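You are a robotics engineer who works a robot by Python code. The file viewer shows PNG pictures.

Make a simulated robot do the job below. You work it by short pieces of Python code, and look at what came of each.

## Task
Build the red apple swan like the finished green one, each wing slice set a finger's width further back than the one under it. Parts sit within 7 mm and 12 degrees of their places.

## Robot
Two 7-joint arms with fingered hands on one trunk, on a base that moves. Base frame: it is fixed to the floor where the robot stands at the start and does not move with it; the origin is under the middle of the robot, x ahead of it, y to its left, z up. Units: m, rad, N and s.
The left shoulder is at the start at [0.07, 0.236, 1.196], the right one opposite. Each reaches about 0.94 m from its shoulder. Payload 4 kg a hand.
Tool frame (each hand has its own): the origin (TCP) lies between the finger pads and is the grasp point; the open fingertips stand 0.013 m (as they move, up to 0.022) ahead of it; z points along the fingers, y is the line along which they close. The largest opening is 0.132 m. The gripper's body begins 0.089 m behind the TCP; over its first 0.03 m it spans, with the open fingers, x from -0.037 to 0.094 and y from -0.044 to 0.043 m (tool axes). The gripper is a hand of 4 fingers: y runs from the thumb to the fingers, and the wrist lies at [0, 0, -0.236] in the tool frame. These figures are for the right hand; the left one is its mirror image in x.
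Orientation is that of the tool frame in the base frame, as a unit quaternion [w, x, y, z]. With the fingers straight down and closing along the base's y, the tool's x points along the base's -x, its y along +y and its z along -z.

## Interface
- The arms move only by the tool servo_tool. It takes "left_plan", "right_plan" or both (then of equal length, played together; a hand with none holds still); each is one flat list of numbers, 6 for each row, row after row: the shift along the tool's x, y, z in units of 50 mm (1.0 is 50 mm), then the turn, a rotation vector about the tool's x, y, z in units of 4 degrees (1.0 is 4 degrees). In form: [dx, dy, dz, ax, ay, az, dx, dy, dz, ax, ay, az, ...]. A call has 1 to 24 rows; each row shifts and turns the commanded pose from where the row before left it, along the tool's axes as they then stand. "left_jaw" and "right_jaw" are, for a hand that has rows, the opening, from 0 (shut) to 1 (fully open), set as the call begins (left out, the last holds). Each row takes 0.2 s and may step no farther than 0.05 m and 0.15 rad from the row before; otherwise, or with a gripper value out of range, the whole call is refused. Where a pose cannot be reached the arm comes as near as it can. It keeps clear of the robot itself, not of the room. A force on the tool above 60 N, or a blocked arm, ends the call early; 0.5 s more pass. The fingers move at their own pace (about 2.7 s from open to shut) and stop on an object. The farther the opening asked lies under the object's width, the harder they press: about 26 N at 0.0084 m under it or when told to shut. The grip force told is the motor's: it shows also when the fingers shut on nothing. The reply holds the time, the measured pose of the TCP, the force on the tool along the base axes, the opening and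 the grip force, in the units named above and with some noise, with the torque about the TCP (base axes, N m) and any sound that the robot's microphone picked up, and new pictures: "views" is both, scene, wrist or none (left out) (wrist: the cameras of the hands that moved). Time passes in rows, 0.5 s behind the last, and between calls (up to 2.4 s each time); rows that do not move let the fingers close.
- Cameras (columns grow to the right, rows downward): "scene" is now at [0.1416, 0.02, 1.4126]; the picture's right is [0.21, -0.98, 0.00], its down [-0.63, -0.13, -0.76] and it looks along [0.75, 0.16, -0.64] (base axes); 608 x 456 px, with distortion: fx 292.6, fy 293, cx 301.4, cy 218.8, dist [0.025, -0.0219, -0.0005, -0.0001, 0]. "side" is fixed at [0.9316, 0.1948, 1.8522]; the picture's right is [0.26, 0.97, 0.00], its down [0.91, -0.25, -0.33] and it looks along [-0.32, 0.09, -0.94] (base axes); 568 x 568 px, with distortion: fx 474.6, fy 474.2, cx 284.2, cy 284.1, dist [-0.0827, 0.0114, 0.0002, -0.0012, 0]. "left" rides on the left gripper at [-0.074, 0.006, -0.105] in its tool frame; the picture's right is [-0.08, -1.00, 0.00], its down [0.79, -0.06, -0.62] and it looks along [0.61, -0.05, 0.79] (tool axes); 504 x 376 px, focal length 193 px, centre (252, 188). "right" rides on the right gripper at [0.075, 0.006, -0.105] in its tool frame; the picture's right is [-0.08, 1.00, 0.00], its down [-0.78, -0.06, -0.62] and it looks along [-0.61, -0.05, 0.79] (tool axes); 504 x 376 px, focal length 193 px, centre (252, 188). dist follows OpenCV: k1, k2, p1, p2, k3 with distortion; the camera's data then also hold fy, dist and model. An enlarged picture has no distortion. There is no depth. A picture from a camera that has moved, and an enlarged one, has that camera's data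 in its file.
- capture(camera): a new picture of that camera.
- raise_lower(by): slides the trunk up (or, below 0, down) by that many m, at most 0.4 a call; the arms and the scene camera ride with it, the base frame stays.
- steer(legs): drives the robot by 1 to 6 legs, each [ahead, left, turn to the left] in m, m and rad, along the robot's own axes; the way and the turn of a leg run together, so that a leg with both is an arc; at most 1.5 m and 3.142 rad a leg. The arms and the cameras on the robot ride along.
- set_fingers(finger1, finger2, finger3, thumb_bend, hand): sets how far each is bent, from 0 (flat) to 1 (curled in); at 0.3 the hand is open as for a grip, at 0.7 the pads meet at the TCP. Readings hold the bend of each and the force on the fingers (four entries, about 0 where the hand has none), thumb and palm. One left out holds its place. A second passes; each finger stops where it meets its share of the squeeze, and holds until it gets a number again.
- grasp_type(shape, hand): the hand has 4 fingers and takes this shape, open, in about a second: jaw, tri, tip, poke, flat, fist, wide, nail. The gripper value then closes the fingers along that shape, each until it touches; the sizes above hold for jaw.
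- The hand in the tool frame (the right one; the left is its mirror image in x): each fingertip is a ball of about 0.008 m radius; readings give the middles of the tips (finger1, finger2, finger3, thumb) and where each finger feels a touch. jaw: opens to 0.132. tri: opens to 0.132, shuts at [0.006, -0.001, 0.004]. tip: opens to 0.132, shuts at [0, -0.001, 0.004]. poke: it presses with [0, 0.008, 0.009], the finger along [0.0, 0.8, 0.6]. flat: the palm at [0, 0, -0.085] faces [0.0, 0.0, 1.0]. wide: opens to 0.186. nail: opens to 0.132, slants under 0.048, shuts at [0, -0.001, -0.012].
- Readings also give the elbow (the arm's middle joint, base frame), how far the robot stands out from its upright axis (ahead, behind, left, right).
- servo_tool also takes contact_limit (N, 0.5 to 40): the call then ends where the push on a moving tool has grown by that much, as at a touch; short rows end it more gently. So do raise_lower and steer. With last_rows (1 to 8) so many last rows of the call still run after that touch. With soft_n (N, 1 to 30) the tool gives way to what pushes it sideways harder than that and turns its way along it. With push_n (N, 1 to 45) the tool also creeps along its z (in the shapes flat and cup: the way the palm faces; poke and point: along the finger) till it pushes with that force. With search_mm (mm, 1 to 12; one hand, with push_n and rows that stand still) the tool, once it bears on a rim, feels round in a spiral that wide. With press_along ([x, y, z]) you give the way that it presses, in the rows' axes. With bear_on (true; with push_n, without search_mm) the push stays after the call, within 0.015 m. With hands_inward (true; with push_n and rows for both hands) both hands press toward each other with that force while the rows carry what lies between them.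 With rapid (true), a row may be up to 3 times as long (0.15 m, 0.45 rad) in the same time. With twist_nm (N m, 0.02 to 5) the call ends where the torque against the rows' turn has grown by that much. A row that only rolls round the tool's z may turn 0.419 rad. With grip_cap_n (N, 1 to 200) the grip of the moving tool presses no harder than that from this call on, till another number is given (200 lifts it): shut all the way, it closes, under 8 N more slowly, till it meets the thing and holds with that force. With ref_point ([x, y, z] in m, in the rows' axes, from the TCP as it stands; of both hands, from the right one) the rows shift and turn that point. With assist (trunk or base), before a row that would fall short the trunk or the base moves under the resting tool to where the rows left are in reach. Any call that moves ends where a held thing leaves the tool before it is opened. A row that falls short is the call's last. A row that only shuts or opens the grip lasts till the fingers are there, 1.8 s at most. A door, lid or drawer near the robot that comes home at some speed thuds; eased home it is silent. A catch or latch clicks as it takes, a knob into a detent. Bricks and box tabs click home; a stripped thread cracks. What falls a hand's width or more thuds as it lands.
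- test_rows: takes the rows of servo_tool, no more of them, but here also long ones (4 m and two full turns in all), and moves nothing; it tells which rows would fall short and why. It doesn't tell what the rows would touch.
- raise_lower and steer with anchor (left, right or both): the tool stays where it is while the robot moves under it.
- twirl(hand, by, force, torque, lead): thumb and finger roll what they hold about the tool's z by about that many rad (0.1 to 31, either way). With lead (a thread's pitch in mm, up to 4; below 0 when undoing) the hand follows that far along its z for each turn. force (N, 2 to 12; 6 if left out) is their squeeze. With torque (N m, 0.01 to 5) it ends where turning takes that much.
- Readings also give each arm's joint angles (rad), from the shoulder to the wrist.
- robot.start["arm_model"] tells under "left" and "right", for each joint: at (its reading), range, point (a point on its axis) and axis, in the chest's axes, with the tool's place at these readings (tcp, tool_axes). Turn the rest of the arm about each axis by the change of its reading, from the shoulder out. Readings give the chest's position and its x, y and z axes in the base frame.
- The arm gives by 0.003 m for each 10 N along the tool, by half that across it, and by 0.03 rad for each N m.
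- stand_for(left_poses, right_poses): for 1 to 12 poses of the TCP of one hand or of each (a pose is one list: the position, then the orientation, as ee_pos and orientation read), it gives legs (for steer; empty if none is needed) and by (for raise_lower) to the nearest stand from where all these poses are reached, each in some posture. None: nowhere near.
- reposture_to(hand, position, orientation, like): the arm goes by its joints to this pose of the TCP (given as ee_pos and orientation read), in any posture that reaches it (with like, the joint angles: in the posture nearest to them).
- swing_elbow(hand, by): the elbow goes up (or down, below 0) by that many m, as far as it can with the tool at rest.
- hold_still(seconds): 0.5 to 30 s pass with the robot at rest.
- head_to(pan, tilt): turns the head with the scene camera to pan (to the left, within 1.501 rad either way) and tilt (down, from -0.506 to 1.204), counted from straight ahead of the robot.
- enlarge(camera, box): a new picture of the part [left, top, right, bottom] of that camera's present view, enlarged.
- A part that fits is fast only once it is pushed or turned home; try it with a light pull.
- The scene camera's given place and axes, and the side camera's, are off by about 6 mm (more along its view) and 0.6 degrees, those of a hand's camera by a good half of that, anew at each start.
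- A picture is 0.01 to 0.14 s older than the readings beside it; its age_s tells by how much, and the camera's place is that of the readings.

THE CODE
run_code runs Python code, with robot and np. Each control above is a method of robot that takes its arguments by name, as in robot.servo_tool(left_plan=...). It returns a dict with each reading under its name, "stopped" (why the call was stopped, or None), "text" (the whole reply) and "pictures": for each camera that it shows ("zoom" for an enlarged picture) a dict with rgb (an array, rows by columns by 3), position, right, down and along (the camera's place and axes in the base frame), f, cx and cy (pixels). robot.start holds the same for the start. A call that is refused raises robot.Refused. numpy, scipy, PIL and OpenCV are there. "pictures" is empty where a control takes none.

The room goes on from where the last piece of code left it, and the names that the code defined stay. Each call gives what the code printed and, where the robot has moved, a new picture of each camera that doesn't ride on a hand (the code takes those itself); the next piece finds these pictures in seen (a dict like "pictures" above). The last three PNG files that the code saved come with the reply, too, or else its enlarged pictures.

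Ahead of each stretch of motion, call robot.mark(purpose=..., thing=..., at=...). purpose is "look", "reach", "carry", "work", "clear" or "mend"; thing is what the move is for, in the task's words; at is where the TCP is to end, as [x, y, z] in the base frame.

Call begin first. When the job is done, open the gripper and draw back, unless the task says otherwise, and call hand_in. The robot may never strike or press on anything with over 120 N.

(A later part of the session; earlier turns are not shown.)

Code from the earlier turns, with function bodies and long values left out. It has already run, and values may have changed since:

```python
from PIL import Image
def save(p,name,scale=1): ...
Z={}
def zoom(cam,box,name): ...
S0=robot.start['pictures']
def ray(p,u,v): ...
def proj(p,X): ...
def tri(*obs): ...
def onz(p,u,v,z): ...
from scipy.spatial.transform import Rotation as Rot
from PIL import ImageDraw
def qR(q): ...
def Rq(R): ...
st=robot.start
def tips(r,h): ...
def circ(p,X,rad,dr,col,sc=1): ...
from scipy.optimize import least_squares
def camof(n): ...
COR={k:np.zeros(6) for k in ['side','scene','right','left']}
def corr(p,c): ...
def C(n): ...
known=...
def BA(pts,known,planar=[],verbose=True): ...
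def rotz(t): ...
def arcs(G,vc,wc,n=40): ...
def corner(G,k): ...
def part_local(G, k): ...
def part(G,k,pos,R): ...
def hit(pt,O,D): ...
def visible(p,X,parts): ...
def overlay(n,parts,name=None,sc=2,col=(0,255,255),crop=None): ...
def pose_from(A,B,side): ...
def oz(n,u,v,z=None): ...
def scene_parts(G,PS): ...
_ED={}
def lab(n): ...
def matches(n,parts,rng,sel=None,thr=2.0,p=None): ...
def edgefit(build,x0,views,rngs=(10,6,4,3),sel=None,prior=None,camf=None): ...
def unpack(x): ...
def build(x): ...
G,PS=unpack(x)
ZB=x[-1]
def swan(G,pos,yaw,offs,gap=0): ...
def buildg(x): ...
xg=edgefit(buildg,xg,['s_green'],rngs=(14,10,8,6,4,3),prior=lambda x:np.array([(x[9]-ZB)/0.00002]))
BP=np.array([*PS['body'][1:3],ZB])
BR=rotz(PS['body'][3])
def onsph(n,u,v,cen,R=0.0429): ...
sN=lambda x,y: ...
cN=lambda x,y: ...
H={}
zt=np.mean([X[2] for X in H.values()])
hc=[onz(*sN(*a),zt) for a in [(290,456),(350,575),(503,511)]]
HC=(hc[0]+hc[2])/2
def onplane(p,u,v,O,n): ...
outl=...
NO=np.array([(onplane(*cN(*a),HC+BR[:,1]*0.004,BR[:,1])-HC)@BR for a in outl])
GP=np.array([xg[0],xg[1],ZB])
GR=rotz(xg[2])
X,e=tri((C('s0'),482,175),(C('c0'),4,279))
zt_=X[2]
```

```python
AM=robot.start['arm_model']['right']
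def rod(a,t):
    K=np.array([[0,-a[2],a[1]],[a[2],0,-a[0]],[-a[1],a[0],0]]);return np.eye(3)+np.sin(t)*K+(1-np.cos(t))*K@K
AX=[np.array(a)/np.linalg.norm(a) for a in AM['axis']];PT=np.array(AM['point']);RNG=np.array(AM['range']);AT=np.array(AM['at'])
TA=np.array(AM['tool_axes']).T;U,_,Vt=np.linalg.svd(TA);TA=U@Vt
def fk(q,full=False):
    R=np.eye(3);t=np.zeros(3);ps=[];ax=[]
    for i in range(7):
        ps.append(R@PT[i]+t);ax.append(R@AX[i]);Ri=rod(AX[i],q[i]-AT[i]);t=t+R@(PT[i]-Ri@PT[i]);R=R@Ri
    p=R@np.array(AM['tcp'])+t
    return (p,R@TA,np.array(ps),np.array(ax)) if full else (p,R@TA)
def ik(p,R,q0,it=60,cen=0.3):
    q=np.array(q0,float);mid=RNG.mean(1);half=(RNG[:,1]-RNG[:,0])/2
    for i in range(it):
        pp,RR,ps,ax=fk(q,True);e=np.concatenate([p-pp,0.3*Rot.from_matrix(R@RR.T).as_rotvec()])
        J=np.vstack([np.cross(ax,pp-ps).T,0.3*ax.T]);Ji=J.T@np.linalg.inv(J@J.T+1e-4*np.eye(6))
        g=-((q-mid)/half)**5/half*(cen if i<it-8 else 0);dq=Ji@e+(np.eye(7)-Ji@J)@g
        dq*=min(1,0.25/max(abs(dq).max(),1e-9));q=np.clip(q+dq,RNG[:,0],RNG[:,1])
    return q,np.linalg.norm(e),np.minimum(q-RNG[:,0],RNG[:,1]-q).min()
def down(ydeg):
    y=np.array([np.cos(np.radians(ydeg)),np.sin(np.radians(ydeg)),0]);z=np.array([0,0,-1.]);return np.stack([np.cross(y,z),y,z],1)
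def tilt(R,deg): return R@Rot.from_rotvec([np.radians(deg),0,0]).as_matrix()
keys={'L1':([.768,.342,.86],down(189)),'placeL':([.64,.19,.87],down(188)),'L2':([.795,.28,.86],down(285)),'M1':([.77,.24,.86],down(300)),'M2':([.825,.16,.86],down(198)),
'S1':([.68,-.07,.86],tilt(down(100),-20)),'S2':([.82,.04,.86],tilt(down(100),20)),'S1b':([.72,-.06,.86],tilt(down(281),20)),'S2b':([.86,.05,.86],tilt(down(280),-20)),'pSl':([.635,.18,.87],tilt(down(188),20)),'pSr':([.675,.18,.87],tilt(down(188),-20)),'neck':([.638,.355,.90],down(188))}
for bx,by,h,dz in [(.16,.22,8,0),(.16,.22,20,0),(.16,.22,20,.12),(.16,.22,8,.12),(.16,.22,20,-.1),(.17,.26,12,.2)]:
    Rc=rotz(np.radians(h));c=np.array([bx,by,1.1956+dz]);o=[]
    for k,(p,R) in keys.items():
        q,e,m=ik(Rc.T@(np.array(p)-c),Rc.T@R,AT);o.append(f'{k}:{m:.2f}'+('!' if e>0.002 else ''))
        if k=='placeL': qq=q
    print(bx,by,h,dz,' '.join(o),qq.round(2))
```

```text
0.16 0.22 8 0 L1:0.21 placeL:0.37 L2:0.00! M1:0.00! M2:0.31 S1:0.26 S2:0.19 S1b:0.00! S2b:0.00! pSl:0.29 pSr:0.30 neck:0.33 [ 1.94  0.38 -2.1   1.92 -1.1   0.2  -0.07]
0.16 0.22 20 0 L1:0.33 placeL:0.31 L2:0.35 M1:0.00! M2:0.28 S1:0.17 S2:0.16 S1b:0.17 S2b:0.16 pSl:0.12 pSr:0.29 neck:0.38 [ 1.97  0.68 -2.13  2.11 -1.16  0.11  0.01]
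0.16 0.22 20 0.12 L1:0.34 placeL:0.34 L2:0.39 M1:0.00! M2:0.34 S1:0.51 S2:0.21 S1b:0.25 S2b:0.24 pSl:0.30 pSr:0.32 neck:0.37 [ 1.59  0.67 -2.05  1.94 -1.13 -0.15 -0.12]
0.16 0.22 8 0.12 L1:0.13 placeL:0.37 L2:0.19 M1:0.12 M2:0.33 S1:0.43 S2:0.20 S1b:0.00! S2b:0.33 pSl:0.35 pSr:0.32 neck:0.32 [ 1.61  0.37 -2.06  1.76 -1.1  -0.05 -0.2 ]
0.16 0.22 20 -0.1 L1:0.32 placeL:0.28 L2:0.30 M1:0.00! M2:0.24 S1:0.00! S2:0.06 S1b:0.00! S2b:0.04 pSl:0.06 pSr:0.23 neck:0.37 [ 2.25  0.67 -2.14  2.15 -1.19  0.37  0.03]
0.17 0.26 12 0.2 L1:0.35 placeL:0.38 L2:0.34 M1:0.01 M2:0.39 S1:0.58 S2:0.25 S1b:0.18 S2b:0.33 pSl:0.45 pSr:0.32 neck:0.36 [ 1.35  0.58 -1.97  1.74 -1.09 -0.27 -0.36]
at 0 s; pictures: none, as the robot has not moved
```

```python
th=np.radians(18);A=np.array([[np.sin(th)/th,-(1-np.cos(th))/th],[(1-np.cos(th))/th,np.sin(th)/th]]);leg=np.linalg.solve(A,[0.16,0.23]);print(leg)
robot.mark(purpose='reach',thing='large red wing slice',at=[0.767,0.343,0.861])
r=robot.steer(legs=[[float(leg[0]),float(leg[1]),float(th)]]);print(r['stopped'],r['robot x, y, heading'])
r=robot.head_to(pan=-0.45,tilt=0.9)
r=robot.grasp_type(shape='tip',hand='right');print(r['text']);last=r
```

```text
[0.1948 0.203 ]
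None [0.1614, 0.2303, 0.309]
time_s: 4.9
left_ee_pos: [0.4527, 0.7815, 1.1444]
left_orientation: [-0.001, -0.157, 0.988, -0.001]
left_contact_force: [0.0, 0.1, 0.4]
left_ft_torque: [0.01, -0.03, -0.01]
left_grip_width: 0.1318
left_grasp_force: 0.1
left_shape: jaw
left_bend: [0.3, 0.3, 0.3, 0.3]
left_finger forces: [0.0, 0.0, 0.0, 0.0, 0.0, 0.0]
left_fingertips: [[-0.023, 0.074, 0.0055], [-0.0002, 0.0743, 0.0048], [0.0232, 0.0739, 0.0049], [0.0, -0.0755, 0.0048]]
left_joint angles: [-0.145, 2.496, 0.182, 1.796, -1.241, 0.867, -2.601]
left_elbow: [0.1552, 0.6932, 1.4678]
right_ee_pos: [0.5613, 0.3143, 1.1143]
right_orientation: [-0.001, -0.156, 0.988, -0.001]
right_contact_force: [0.8, -0.4, 0.0]
right_ft_torque: [-0.03, 0.02, -0.02]
right_grip_width: 0.1322
right_grasp_force: 0.1
right_shape: tip
right_bend: [0.02, 0.3, 0.02, 0.25]
right_finger forces: [0.1, 0.0, 0.0, 0.1, 0.0, 0.0]
right_fingertips: [[0.0227, 0.1011, -0.0109], [-0.0009, 0.0742, 0.0055], [-0.0229, 0.1005, -0.0113], [-0.0006, -0.0761, 0.0034]]
right_joint angles: [2.295, 0.36, -1.658, 1.967, -1.461, 0.689, 1.616]
right_elbow: [0.5698, 0.0177, 1.4162]
trunk travel left (down, up): [-0.675, 0.265]
robot x, y, heading: [0.1614, 0.2302, 0.309]
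stands out: [0.549, 0.288, 0.521, 0.387]
chest position: [0.1618, 0.2321, 1.1947]
chest axes: [[0.951, 0.3091, -0.0028], [-0.3091, 0.951, -0.0011], [0.0024, 0.0019, 1.0]]
head pan, tilt: [-0.452, 0.902]
at 5 s; pictures: scene, side
```

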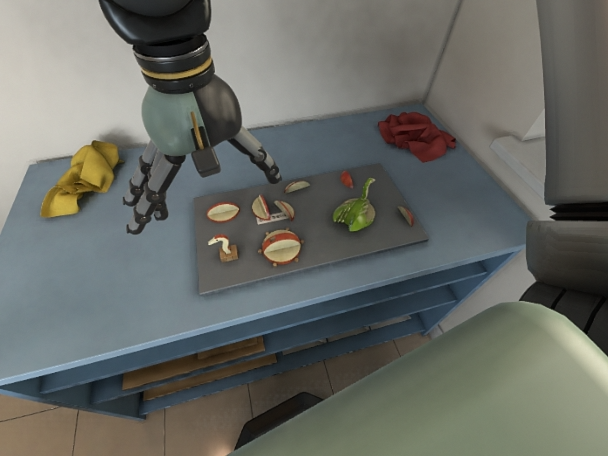

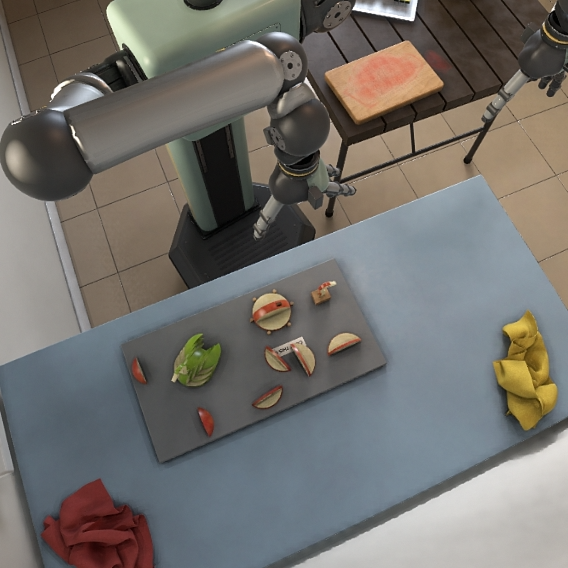

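```python
def cap(cam,name,sc=1):
    r=robot.capture(camera=cam);p=r['pictures'][cam];Z[name]=p;save(p,name+'.png',sc);return p
def zoom(cam,box,name,sv=True):
    r=robot.enlarge(camera=cam,box=[int(b) for b in box]);p=r['pictures']['zoom'];Z[name]=p;_ED.pop(name,None)
    if sv: save(p,name+'.png')
    return p
p=cap('right','r1',2);print({a:b for a,b in p.items() if a!='rgb'})
zoom('scene',[110,110,300,250],'c1_h');zoom('side',[245,135,370,250],'s1_h')
zoom('scene',[195,175,325,275],'c1_red',False);zoom('scene',[310,155,440,250],'c1_green',False)
```

```text
{'position': array([0.488 , 0.296 , 1.2199]), 'right': array([-0.2342,  0.9722, -0.0016]), 'down': array([0.7666, 0.1856, 0.6146]), 'along': array([ 0.5979,  0.1427, -0.7887]), 'f': 193.1, 'cx': 252.0, 'cy': 188.0, 'age_s': 0.048}
at 5 s; pictures: r1.png, c1_h.png, s1_h.png
```

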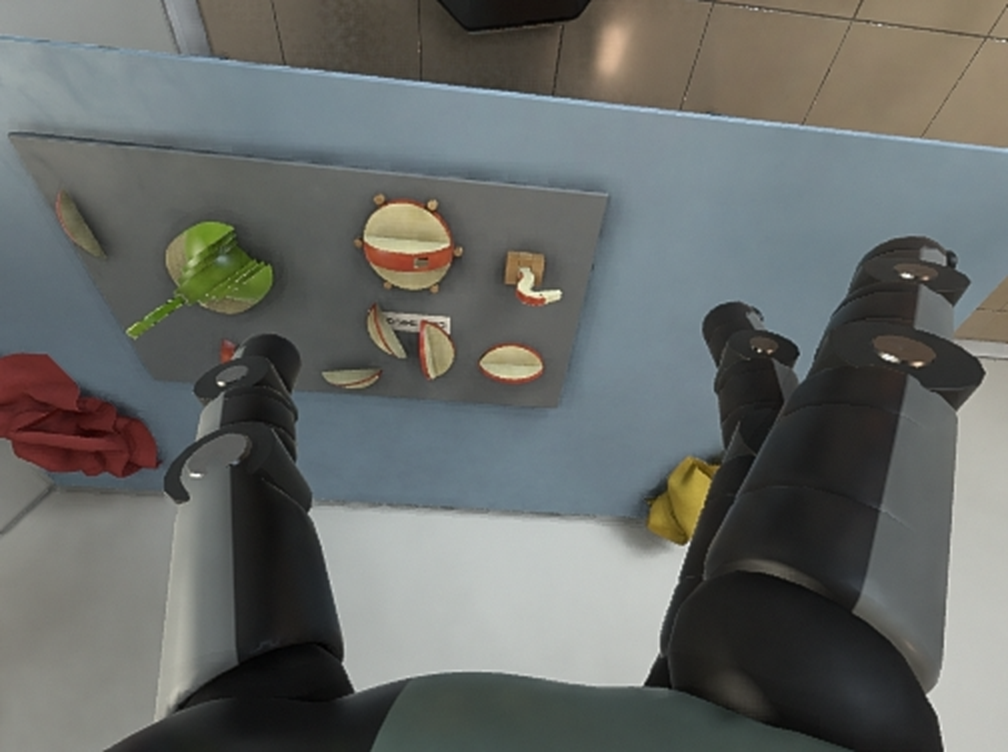

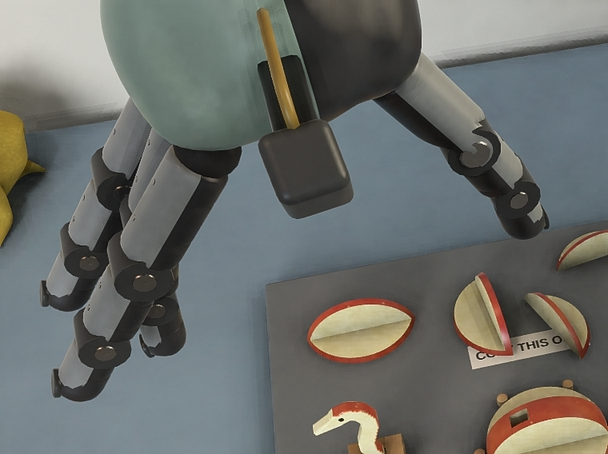

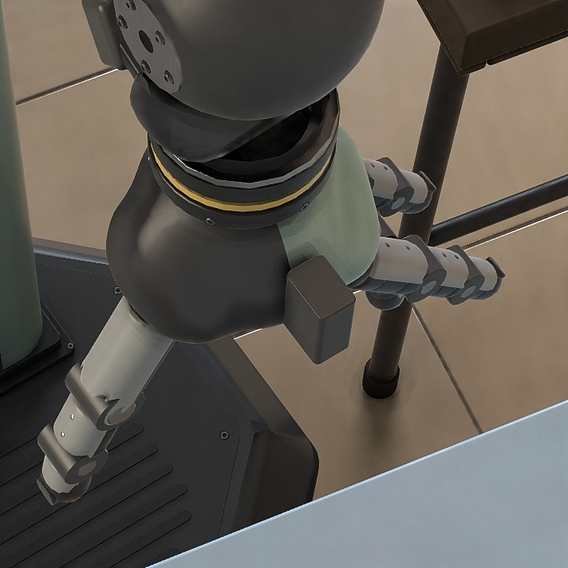

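```python
zoom('right',[155,90,295,200],'r1_red',False);zoom('right',[20,85,150,180],'r1_green',False)
zoom('right',[80,150,180,230],'r1_th',False);zoom('right',[335,110,495,230],'r1_f',False)
ST={'1':last,'0':st}
parts=scene_parts(G,PS)
a=overlay('r1_red',parts);a.save('o1.png')
def tipov(n,r,sc=2):
    p=C(n);im=Image.fromarray(p['rgb']);im=im.resize((im.width*sc,im.height*sc),Image.LANCZOS);dr=ImageDraw.Draw(im)
    O=p['position']
    for X in tips(r,'right'):
        d=X-O;L=np.linalg.norm(d);d/=L;e1=np.cross(d,[0.3,0.5,0.8]);e1/=np.linalg.norm(e1);e2=np.cross(d,e1);t=np.linspace(0,2*np.pi,50)[:,None]
        for x,y in proj(p,X+0.008*(np.cos(t)*e1+np.sin(t)*e2))*sc: dr.ellipse([x-1,y-1,x+1,y+1],fill='red')
    return im
def stack(ims,name,h=False):
    W=sum(i.width for i in ims) if h else max(i.width for i in ims);Hh=max(i.height for i in ims) if h else sum(i.height for i in ims)
    a=Image.new('RGB',(W,Hh));o=0
    for i in ims:
        a.paste(i,(o,0) if h else (0,o));o+=i.width if h else i.height
    a.save(name)
stack([tipov('r1_th',last),tipov('r1_f',last)],'o2.png')
stack([tipov('c1_h',last).crop((0,200,1216,860)),tipov('s1_h',last).crop((0,280,1136,1060))],'o3.png')
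```

```text
at 5 s; pictures: o1.png, o2.png, o3.png
```

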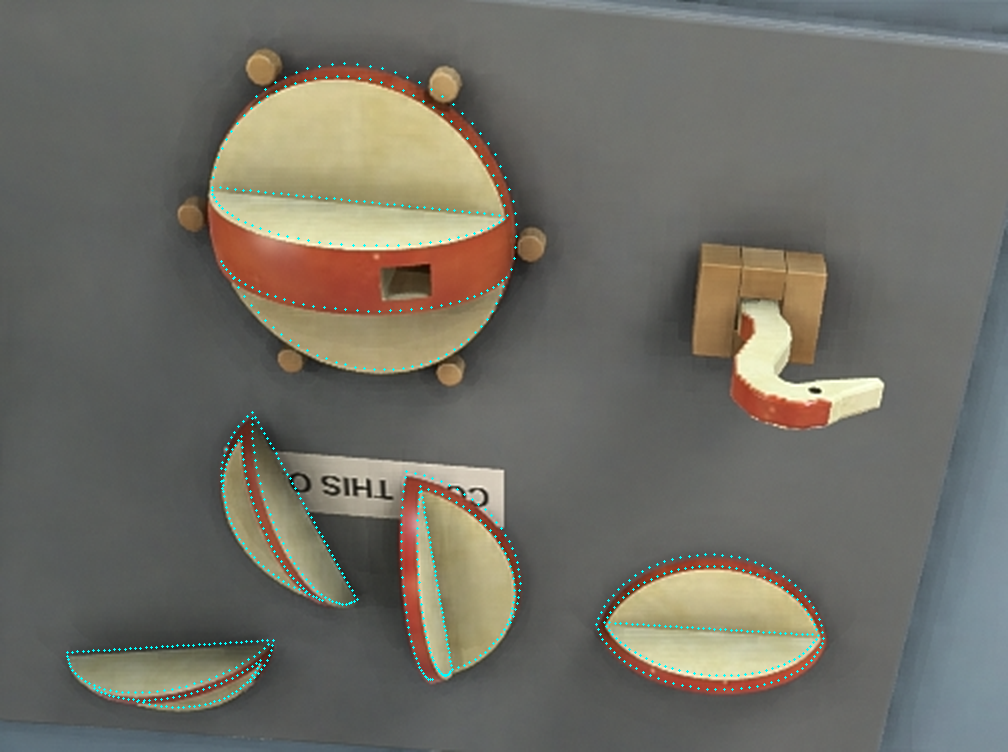

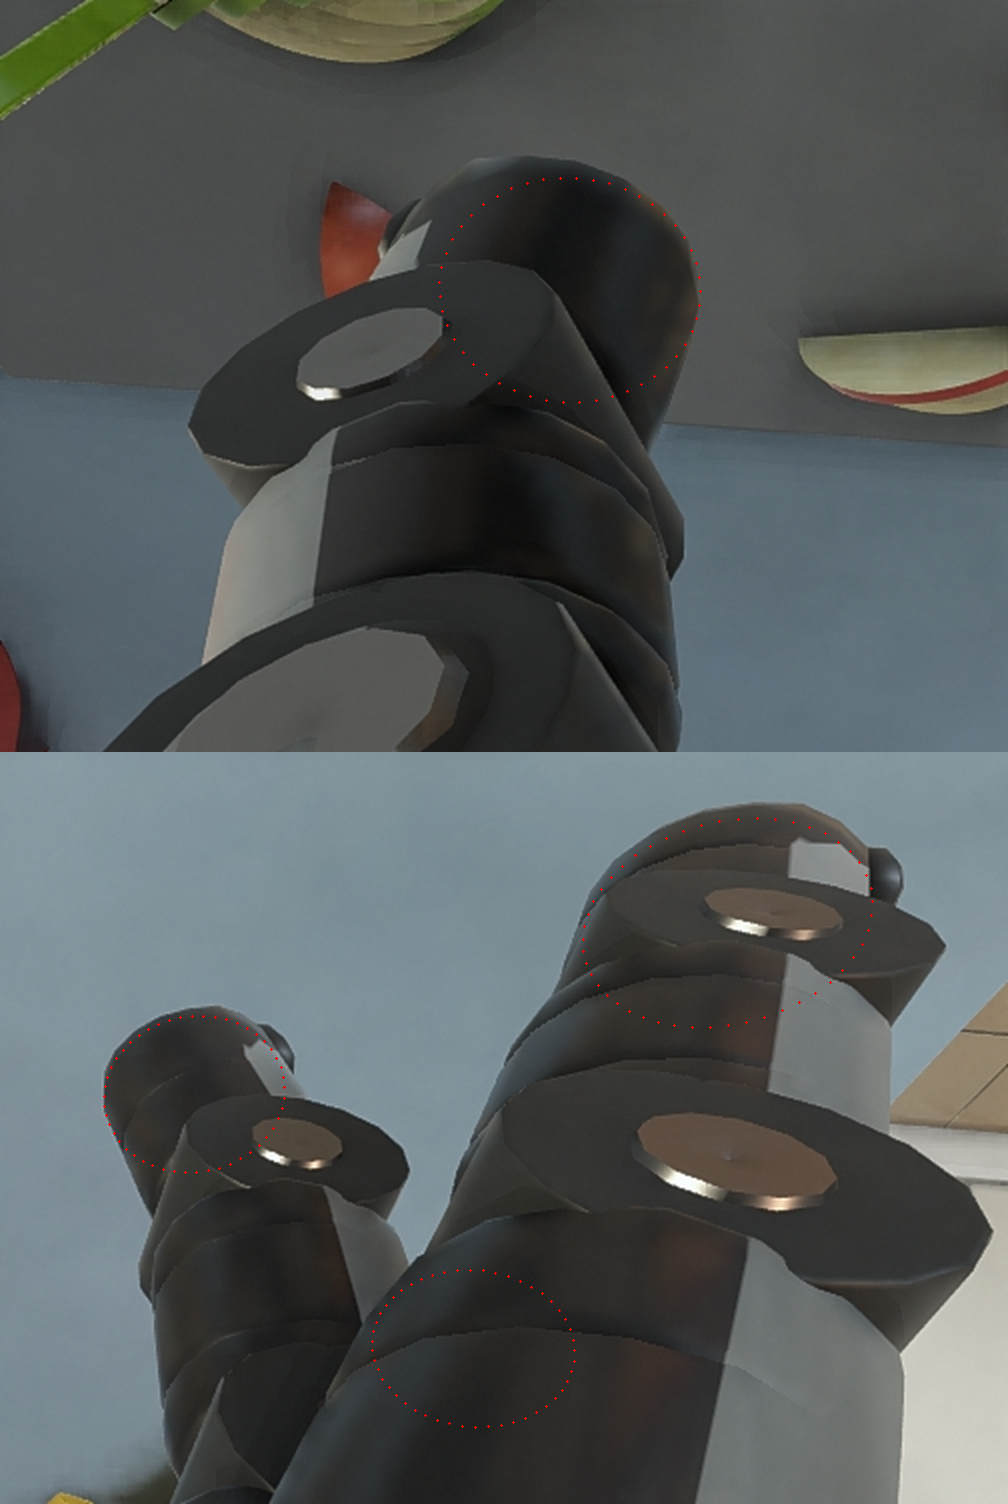

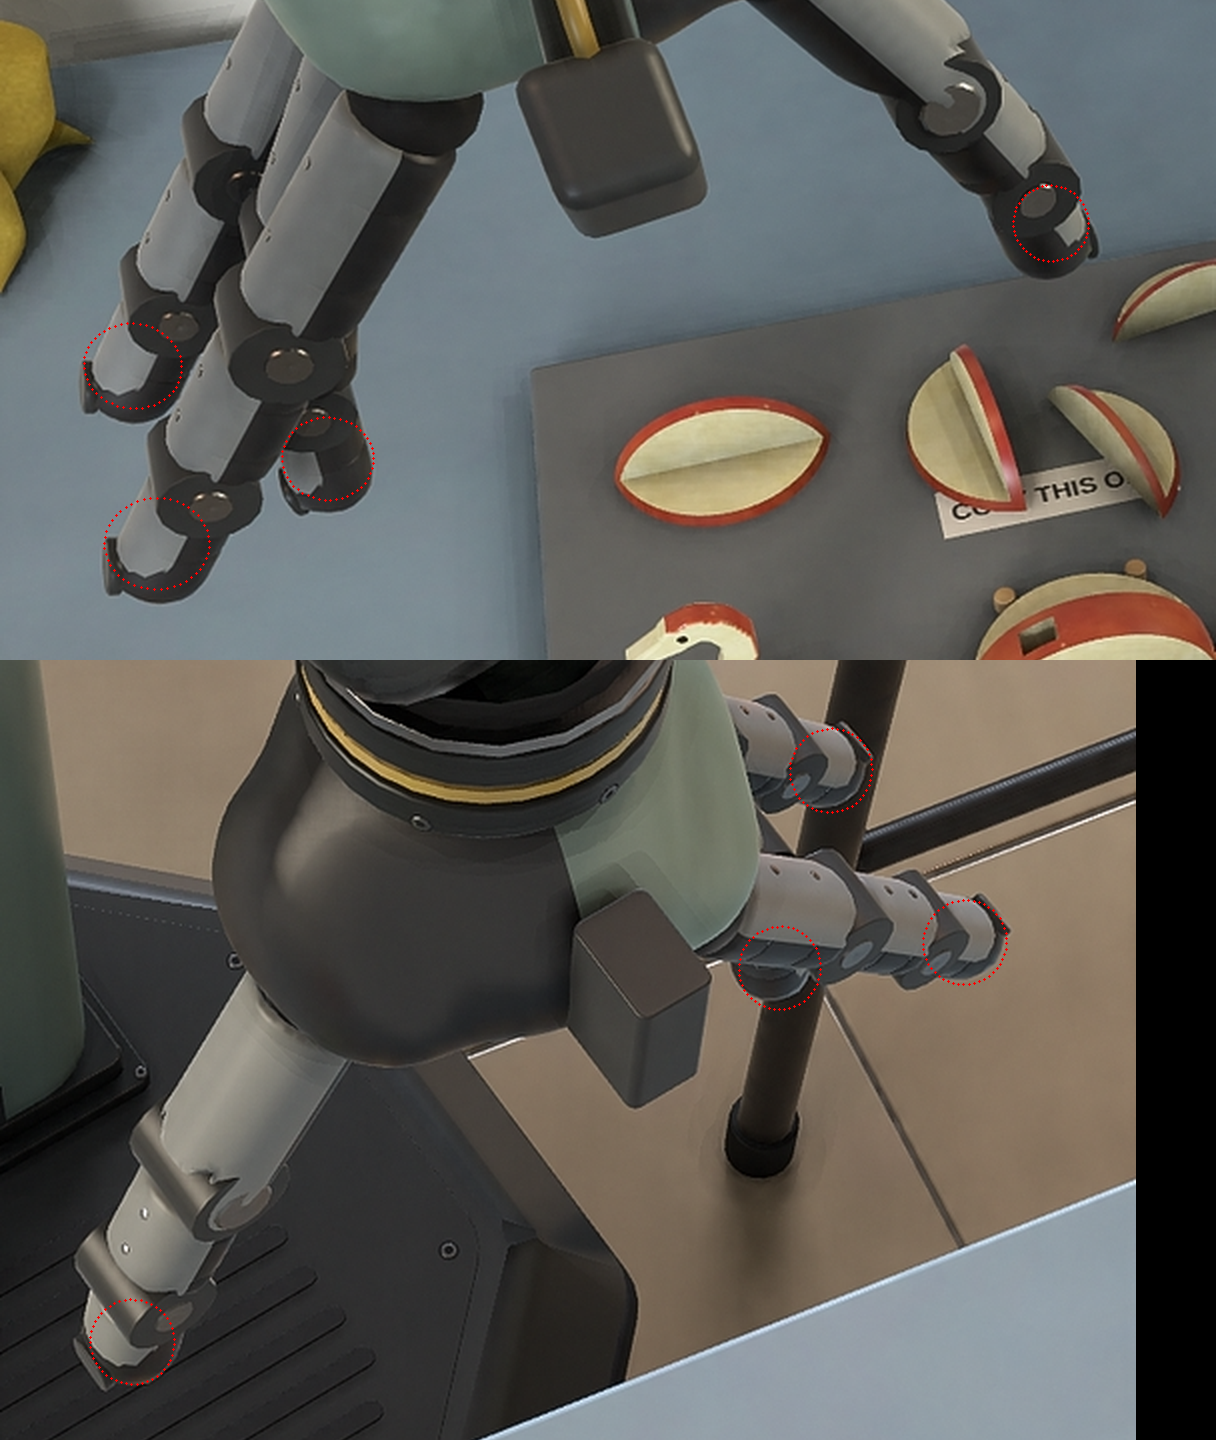

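```python
r=robot.capture(camera='right');print([k for k in r.keys()][:8], r.get('right_ee_pos'),r['pictures']['right']['position'])
known+=[('c1_h',162/2,(556+200)/2,tips(last,'right')[0]),('c1_h',135/2,(379+200)/2,tips(last,'right')[2]),('c1_h',328/2,(473+200)/2,tips(last,'right')[1]),('c1_h',1046/2,(234+200)/2,tips(last,'right')[3]),
('s1_h',963/2,(944-660+280)/2,tips(last,'right')[2]),('s1_h',828/2,(768-660+280)/2,tips(last,'right')[0]),('s1_h',131/2,(1342-660+280)/2,tips(last,'right')[3])]
knownH=[('r1_th',553/2,286/2,tips(last,'right')[3]),('r1_f',198/2,(1090-752)/2,tips(last,'right')[1]),('r1_f',730/2,(915-752)/2,tips(last,'right')[0])]
def station(n): return n.split('_')[0] if n[0]!='s' else 's'
def calib(views,known,names,rngs=(6,4,3),green=True,wt=0.25):
    global ZB,xg,BP,BR
    sts=sorted({station(n) for n in views if n[0]!='s'}|{station(k[0]) for k in known if k[0][0]!='s'});cams=['side','scene','right']
    x0=np.concatenate([np.concatenate([COR[c] for c in cams]),[ZB],xg[:3],np.concatenate([PS[k][1:] for k in names]),np.concatenate([NU.get(s,np.zeros(6)) for s in sts])]);o=22+3*len(names)
    def camf(x,n):
        i=cams.index(camof(n));c=x[6*i:6*i+6].copy()
        if n[0]!='s': j=sts.index(station(n));c+=x[o+6*j:o+6*j+6]
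        return corr(Z[n],c)
    def build(x):
        ps=[part(G,PS[k][0],np.array([x[22+3*i],x[23+3*i],x[18]]),rotz(x[24+3*i])) for i,k in enumerate(names)]
        return ps+(swan(G,np.array([x[19],x[20],x[18]]),x[21],[.012,.024,.036]*2,0.0003) if green else [])
    def prior(x):
        r=[x[0:3]/.004,x[3:6]/.007,x[6:9]/.004,x[9:12]/.007,x[12:15]/.0025,x[15:18]/.004,(x[19:22]-x0[19:22])/.1]
        for j in range(len(sts)): r+=[x[o+6*j:o+6*j+3]/.0003,x[o+6*j+3:o+6*j+6]/.0015]
        for n,u,v,X in known: r.append((proj(camf(x,n),X)[0]-[u,v])/3)
        return np.concatenate(r)
    x=x0.copy()
    for rng in rngs:
        ps=build(x);M={n:matches(n,ps,rng,p=camf(x,n)) for n in views}
        def res(x):
            ps=build(x);r=[]
            for n in views:
                p=camf(x,n)
                for pi,ci,idx,q,nr in M[n]:
                    e=((proj(p,ps[pi]['cur'][ci][idx])-q)*nr).sum(1);s=max(0.7,rng/4);r.append(wt*s*np.sign(e)*np.sqrt(np.log1p((e/s)**2)))
            return np.concatenate(r+[prior(x)])
        x=least_squares(res,x,x_scale=0.001,max_nfev=8).x
    ps=build(x)
    for n in views:
        e=np.concatenate([((proj(camf(x,n),ps[pi]['cur'][ci][idx])-q)*nr).sum(1) for pi,ci,idx,q,nr in M[n]]);print(n,len(e),np.median(abs(e)).round(2),end='; ')
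    print()
    for n,u,v,X in known: print(n,(proj(camf(x,n),X)[0]-[u,v]).round(1),end=' ')
    print()
    for i,c in enumerate(cams): COR[c]=x[6*i:6*i+6];print(c,COR[c])
    for j,s in enumerate(sts): NU[s]=x[o+6*j:o+6*j+6];print(s,NU[s]*1000)
    ZB=x[18];xg[:3]=x[19:22];print('ZB',ZB)
    for i,k in enumerate(names): PS[k][1:]=list(x[22+3*i:25+3*i]);print(k,np.array(PS[k][1:3]),np.degrees(PS[k][3]).round(1))
    BP=np.array([*PS['body'][1:3],ZB]);BR=rotz(PS['body'][3])
NU={}
def C(n): return corr(Z[n],COR[camof(n)]+NU.get(station(n),0))
import time;t0=time.time()
VIEWS=['s_body','s_mid','s_neck','s_small','c_red3','c1_red','c1_green','r1_red','r1_green','r_green']
calib(VIEWS,known+knownH,list(PS),rngs=(8,4,3));print(time.time()-t0)
```

```text
['stopped', 'text', 'taken', 'pictures'] None [0.488  0.296  1.2199]
s_body 371 0.12; s_mid 592 0.12; s_neck 278 0.13; s_small 677 0.22; c_red3 724 0.22; c1_red 730 0.13; c1_green 700 0.27; r1_red 737 0.21; r1_green 700 0.39; r_green 673 0.31; 
c_rh [-2.3  0.6] c_rh [-0.9 -0.6] c_lh [-1.6  3.9] c_lh [-0.4  3.4] c_lh [0.2 4. ] c_lh [1.5 2.6] s_rh [1.2 2.3] s_rh [-1.5 -3.4] s_lh [-1.2 -0.6] s_lh [-0.9  2. ] c1_h [-2.8 -2. ] c1_h [-1.4 -2.6] c1_h [-0.3 -3.4] c1_h [ 2.3 -2. ] s1_h [ 0.3 -1.1] s1_h [0.9 1. ] s1_h [ 0.2 -0.4] r1_th [1.  1.3] r1_f [-2.5  0.1] r1_f [-0.3  0. ] 
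side [ 0.0004  0.0001  0.0015  0.0005 -0.003   0.0025]
scene [-0.006   0.0004  0.0032 -0.0044 -0.0042 -0.0121]
right [ 0.0028  0.0026  0.0078 -0.0014 -0.0006  0.0017]
c [-0.0509  0.1272  0.0421 -0.0315 -0.2077 -1.07  ]
c1 [ 0.0171 -0.1252 -0.0242 -0.1701  0.0167  0.5165]
r [ 0.0822  0.0749  0.0094 -0.9254  0.8588 -0.0071]
r1 [-0.0417 -0.037   0.1034  0.7335 -0.9479  0.2413]
ZB 0.8348652306017296
body [0.6458 0.2401] 98.0
L1 [0.7657 0.3729] 99.2
L2 [0.7653 0.2703] 15.1
M1 [0.7484 0.229 ] -149.6
M2 [0.818  0.1841] -72.3
S1 [ 0.6977 -0.0632] -168.6
S2 [0.8383 0.0437] 9.9
64.87434387207031
at 5 s; pictures: none, as the robot has not moved
```

```python
from scipy.spatial.transform import Slerp
from scipy.interpolate import PchipInterpolator
def cur(r=None):
    r=r or last;return np.array(r['right_ee_pos'],float),qR(r['right_orientation'])
def rows_of(p0,R0,poses):
    out=[]
    for p,R in poses:
        out+=list(R0.T@(p-p0)/0.05)+list(Rot.from_matrix(R0.T@R).as_rotvec()/np.radians(4));p0,R0=p,R
    return [float(a) for a in out]
def path(p0,R0,wps):
    # wps: (pos,R,rows); smooth through the waypoints
    ts=np.cumsum([0]+[w[2] for w in wps]);Pp=np.array([p0]+[w[0] for w in wps]);Rs=[R0]+[w[1] for w in wps]
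    t=np.arange(1,ts[-1]+1);pos=PchipInterpolator(ts,Pp)(t) if len(wps)>1 else p0+(Pp[1]-p0)*t[:,None]/ts[-1]
    sl=Slerp(ts,Rot.from_matrix(np.array(Rs)))(t).as_matrix()
    return list(zip(pos,sl))
def brief(r):
    p,R=cur(r);print('t',r['time_s'],'stop',r['stopped'],'p',p,'yaw',np.degrees(np.arctan2(R[1,1],R[0,1])).round(1)%360,'z',R[:,2],'F',r['right_contact_force'],'w',r['right_grip_width'],'gf',r['right_grasp_force'])
    print('  tips',r['right_fingertips'][1],r['right_fingertips'][3],'ff',r['right_finger forces'],'q',r['right_joint angles'])
    extra=[l for l in r['text'].split('\n') if not l.startswith(('left_','right_','time_s','trunk travel','robot x','stands out','chest','head pan'))]
    if extra or 'touch' in r['text']: print('  ',extra,[l for l in r['text'].split('\n') if 'touch' in l])
def go(wps,jaw=None,hold=0,**kw):
    global last
    p0,R0=cur();rows=rows_of(p0,R0,path(p0,R0,wps))+[0.0]*6*hold
    if jaw is not None: kw['right_jaw']=float(jaw)
    last=robot.servo_tool(right_plan=rows,**kw);brief(last);return last
def test(wps):
    p0,R0=cur();print(robot.test_rows(right_plan=rows_of(p0,R0,path(p0,R0,wps)))['text'])
def chest(p,R,r=None):
    r=r or last;Rc=np.array(r['chest axes']).T;return Rc.T@(p-np.array(r['chest position'])),Rc.T@R
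def follow(poses,q):
    ms=[];es=[]
    for p,R in poses:
        q,e,m=ik(*chest(p,R),q,it=25);ms.append(m);es.append(e)
    return q,min(ms),max(es)
q=np.array(last['right_joint angles']);print(fk(q)[0],chest(*cur())[0])
p0,R0=cur()
for nm,p,yaws in [('place',[.66,.19,.87],[108,60,30,8]),('place',[.66,.19,.87],[108,188,260,330,368]),('L2',[.795,.28,.86],[108,188,285]),('M1',[.77,.24,.86],[108,188,300]),('S1',[.72,-.06,.86],[108,188,281]),('S2',[.86,.05,.86],[108,188,280])]:
    w=[(np.array(p),down(y),10) for y in yaws];qq,m,e=follow(path(p0,R0,w),q);print(nm,yaws[-1],qq.round(2),round(m,2),round(e,4))
test([(np.array([.66,.19,.87]),down(108),10),(np.array([.66,.19,.87]),down(8),14)])
test([(np.array([.767,.342,.93]),down(189),14)])
```

```text
[ 0.4018 -0.0476 -0.0787] [ 0.4056 -0.0452 -0.0793]
place 8 [ 1.88  0.69 -2.01  2.03 -1.25  0.1   3.  ] 0.0 0.0128
place 368 [ 2.21  0.47 -2.5   2.07 -0.8   0.24 -3.  ] 0.0 0.0358
L2 285 [ 1.85  0.29 -2.18  1.32 -1.12  0.39 -2.05] 0.32 0.0
M1 300 [ 1.89  0.43 -2.18  1.53 -1.11  0.31 -2.27] 0.32 0.0
S1 281 [ 1.97  1.29 -2.12  1.87 -1.38  0.05 -2.46] 0.08 0.0
S2 280 [ 1.87  0.71 -2.24  1.28 -1.18  0.35 -2.45] 0.24 0.0
every row is in reach
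right fingertips at the last pose, as now bent (base frame): [[0.755, 0.225, 0.881], [0.732, 0.199, 0.865], [0.762, 0.18, 0.881], [0.583, 0.178, 0.866]]
every row is in reach
right fingertips at the last pose, as now bent (base frame): [[0.669, 0.302, 0.941], [0.692, 0.329, 0.925], [0.662, 0.347, 0.941], [0.841, 0.353, 0.926]]
at 5 s; pictures: scene, side
```

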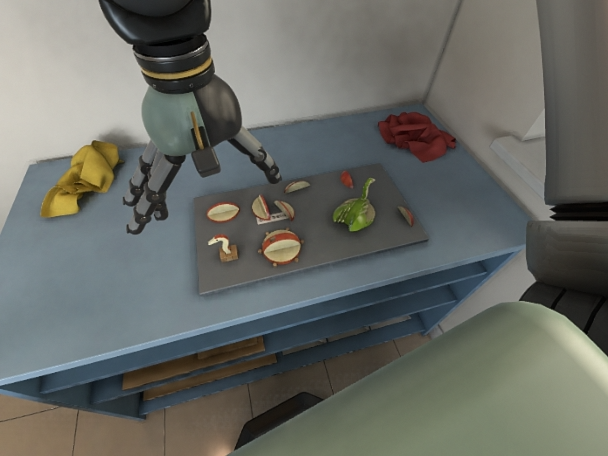

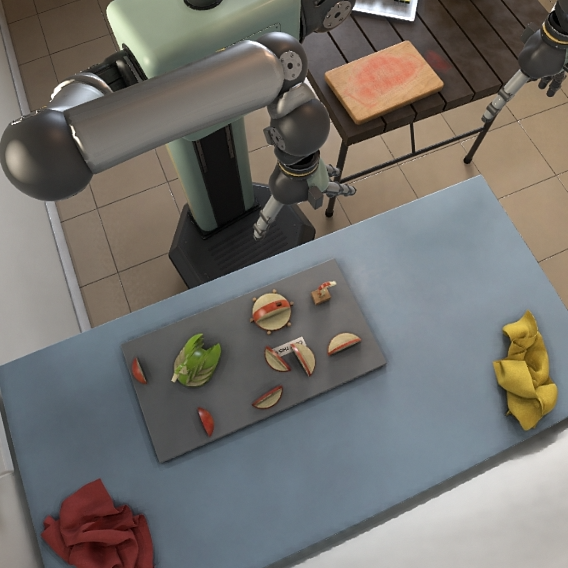

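```python
def PP(k): return np.array([PS[k][1],PS[k][2],ZB]),rotz(PS[k][3])
p,R=PP('L1');g=p+R@np.array([-0.028,0.0025,0.0]);yaw=np.degrees(PS['L1'][3])+90
robot.mark(purpose='reach',thing='large red wing slice',at=[float(g[0]),float(g[1]),ZB+0.021])
r=go([(g+[-0.06,-0.01,0.15],down(165),9),(g+[-0.006,0,0.095],down(yaw),5),(g+[0,0,0.065],down(yaw),3)],jaw=0.125)
ST['2']=r
cap('right','r2',2)
```

```text
t 9.4 stop None p [0.766  0.3445 0.902 ] yaw 189.3 z [ 0.0002 -0.0028 -1.    ] F [-0.9, -0.3, 0.8] w 0.0177 gf 0.1
  tips [0.0001, 0.0166, 0.0049] [-0.0001, -0.0175, 0.0024] ff [0.0, 0.0, 0.1, 0.1, 0.1, 0.0] q [1.957, 0.15, -2.22, 1.344, -1.073, 0.496, -0.225]
   ["right joints allow a turn about the tool's z of: [3.316, -2.967]"] []
at 9 s; pictures: scene, side, r2.png
```

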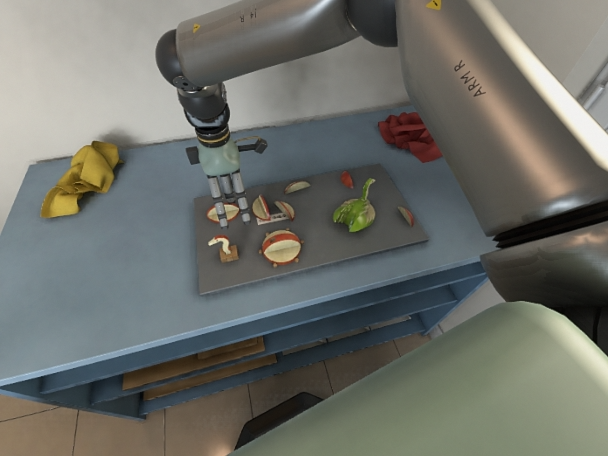

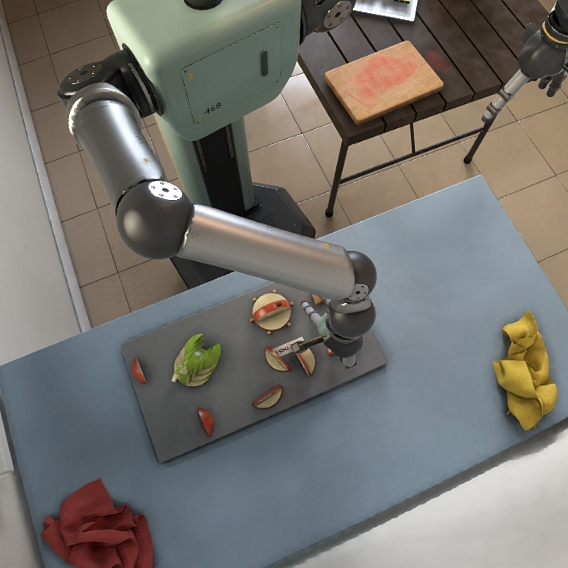

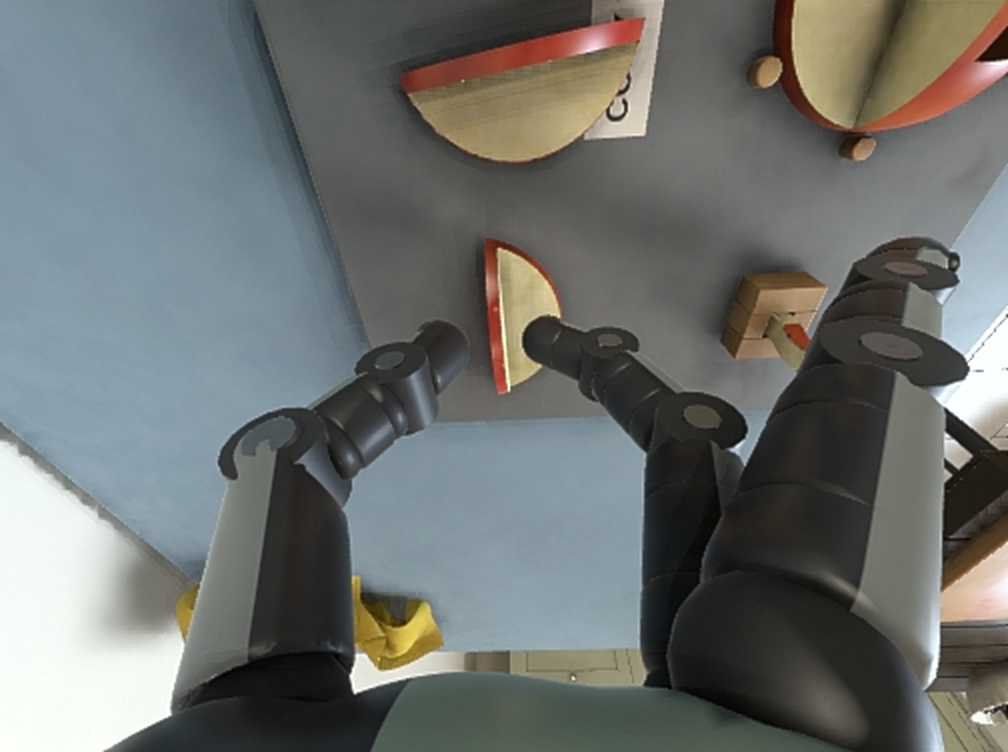

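```python
zoom('right',[100,110,390,250],'r2_mid',False);zoom('right',[180,0,360,100],'r2_L2',False);zoom('right',[190,105,320,205],'r2_L1',False);zoom('right',[350,0,504,115],'r2_b',False)
zoom('right',[100,150,250,260],'r2_th',False);zoom('right',[250,140,400,250],'r2_f',False)
stack([tipov('r2_th',last),tipov('r2_f',last)],'o2.png')
parts=scene_parts(G,PS)
stack([overlay('r2_L1',parts),overlay('r2_L2',parts)],'o1.png')
```

```text
at 9 s; pictures: o2.png, o1.png
```

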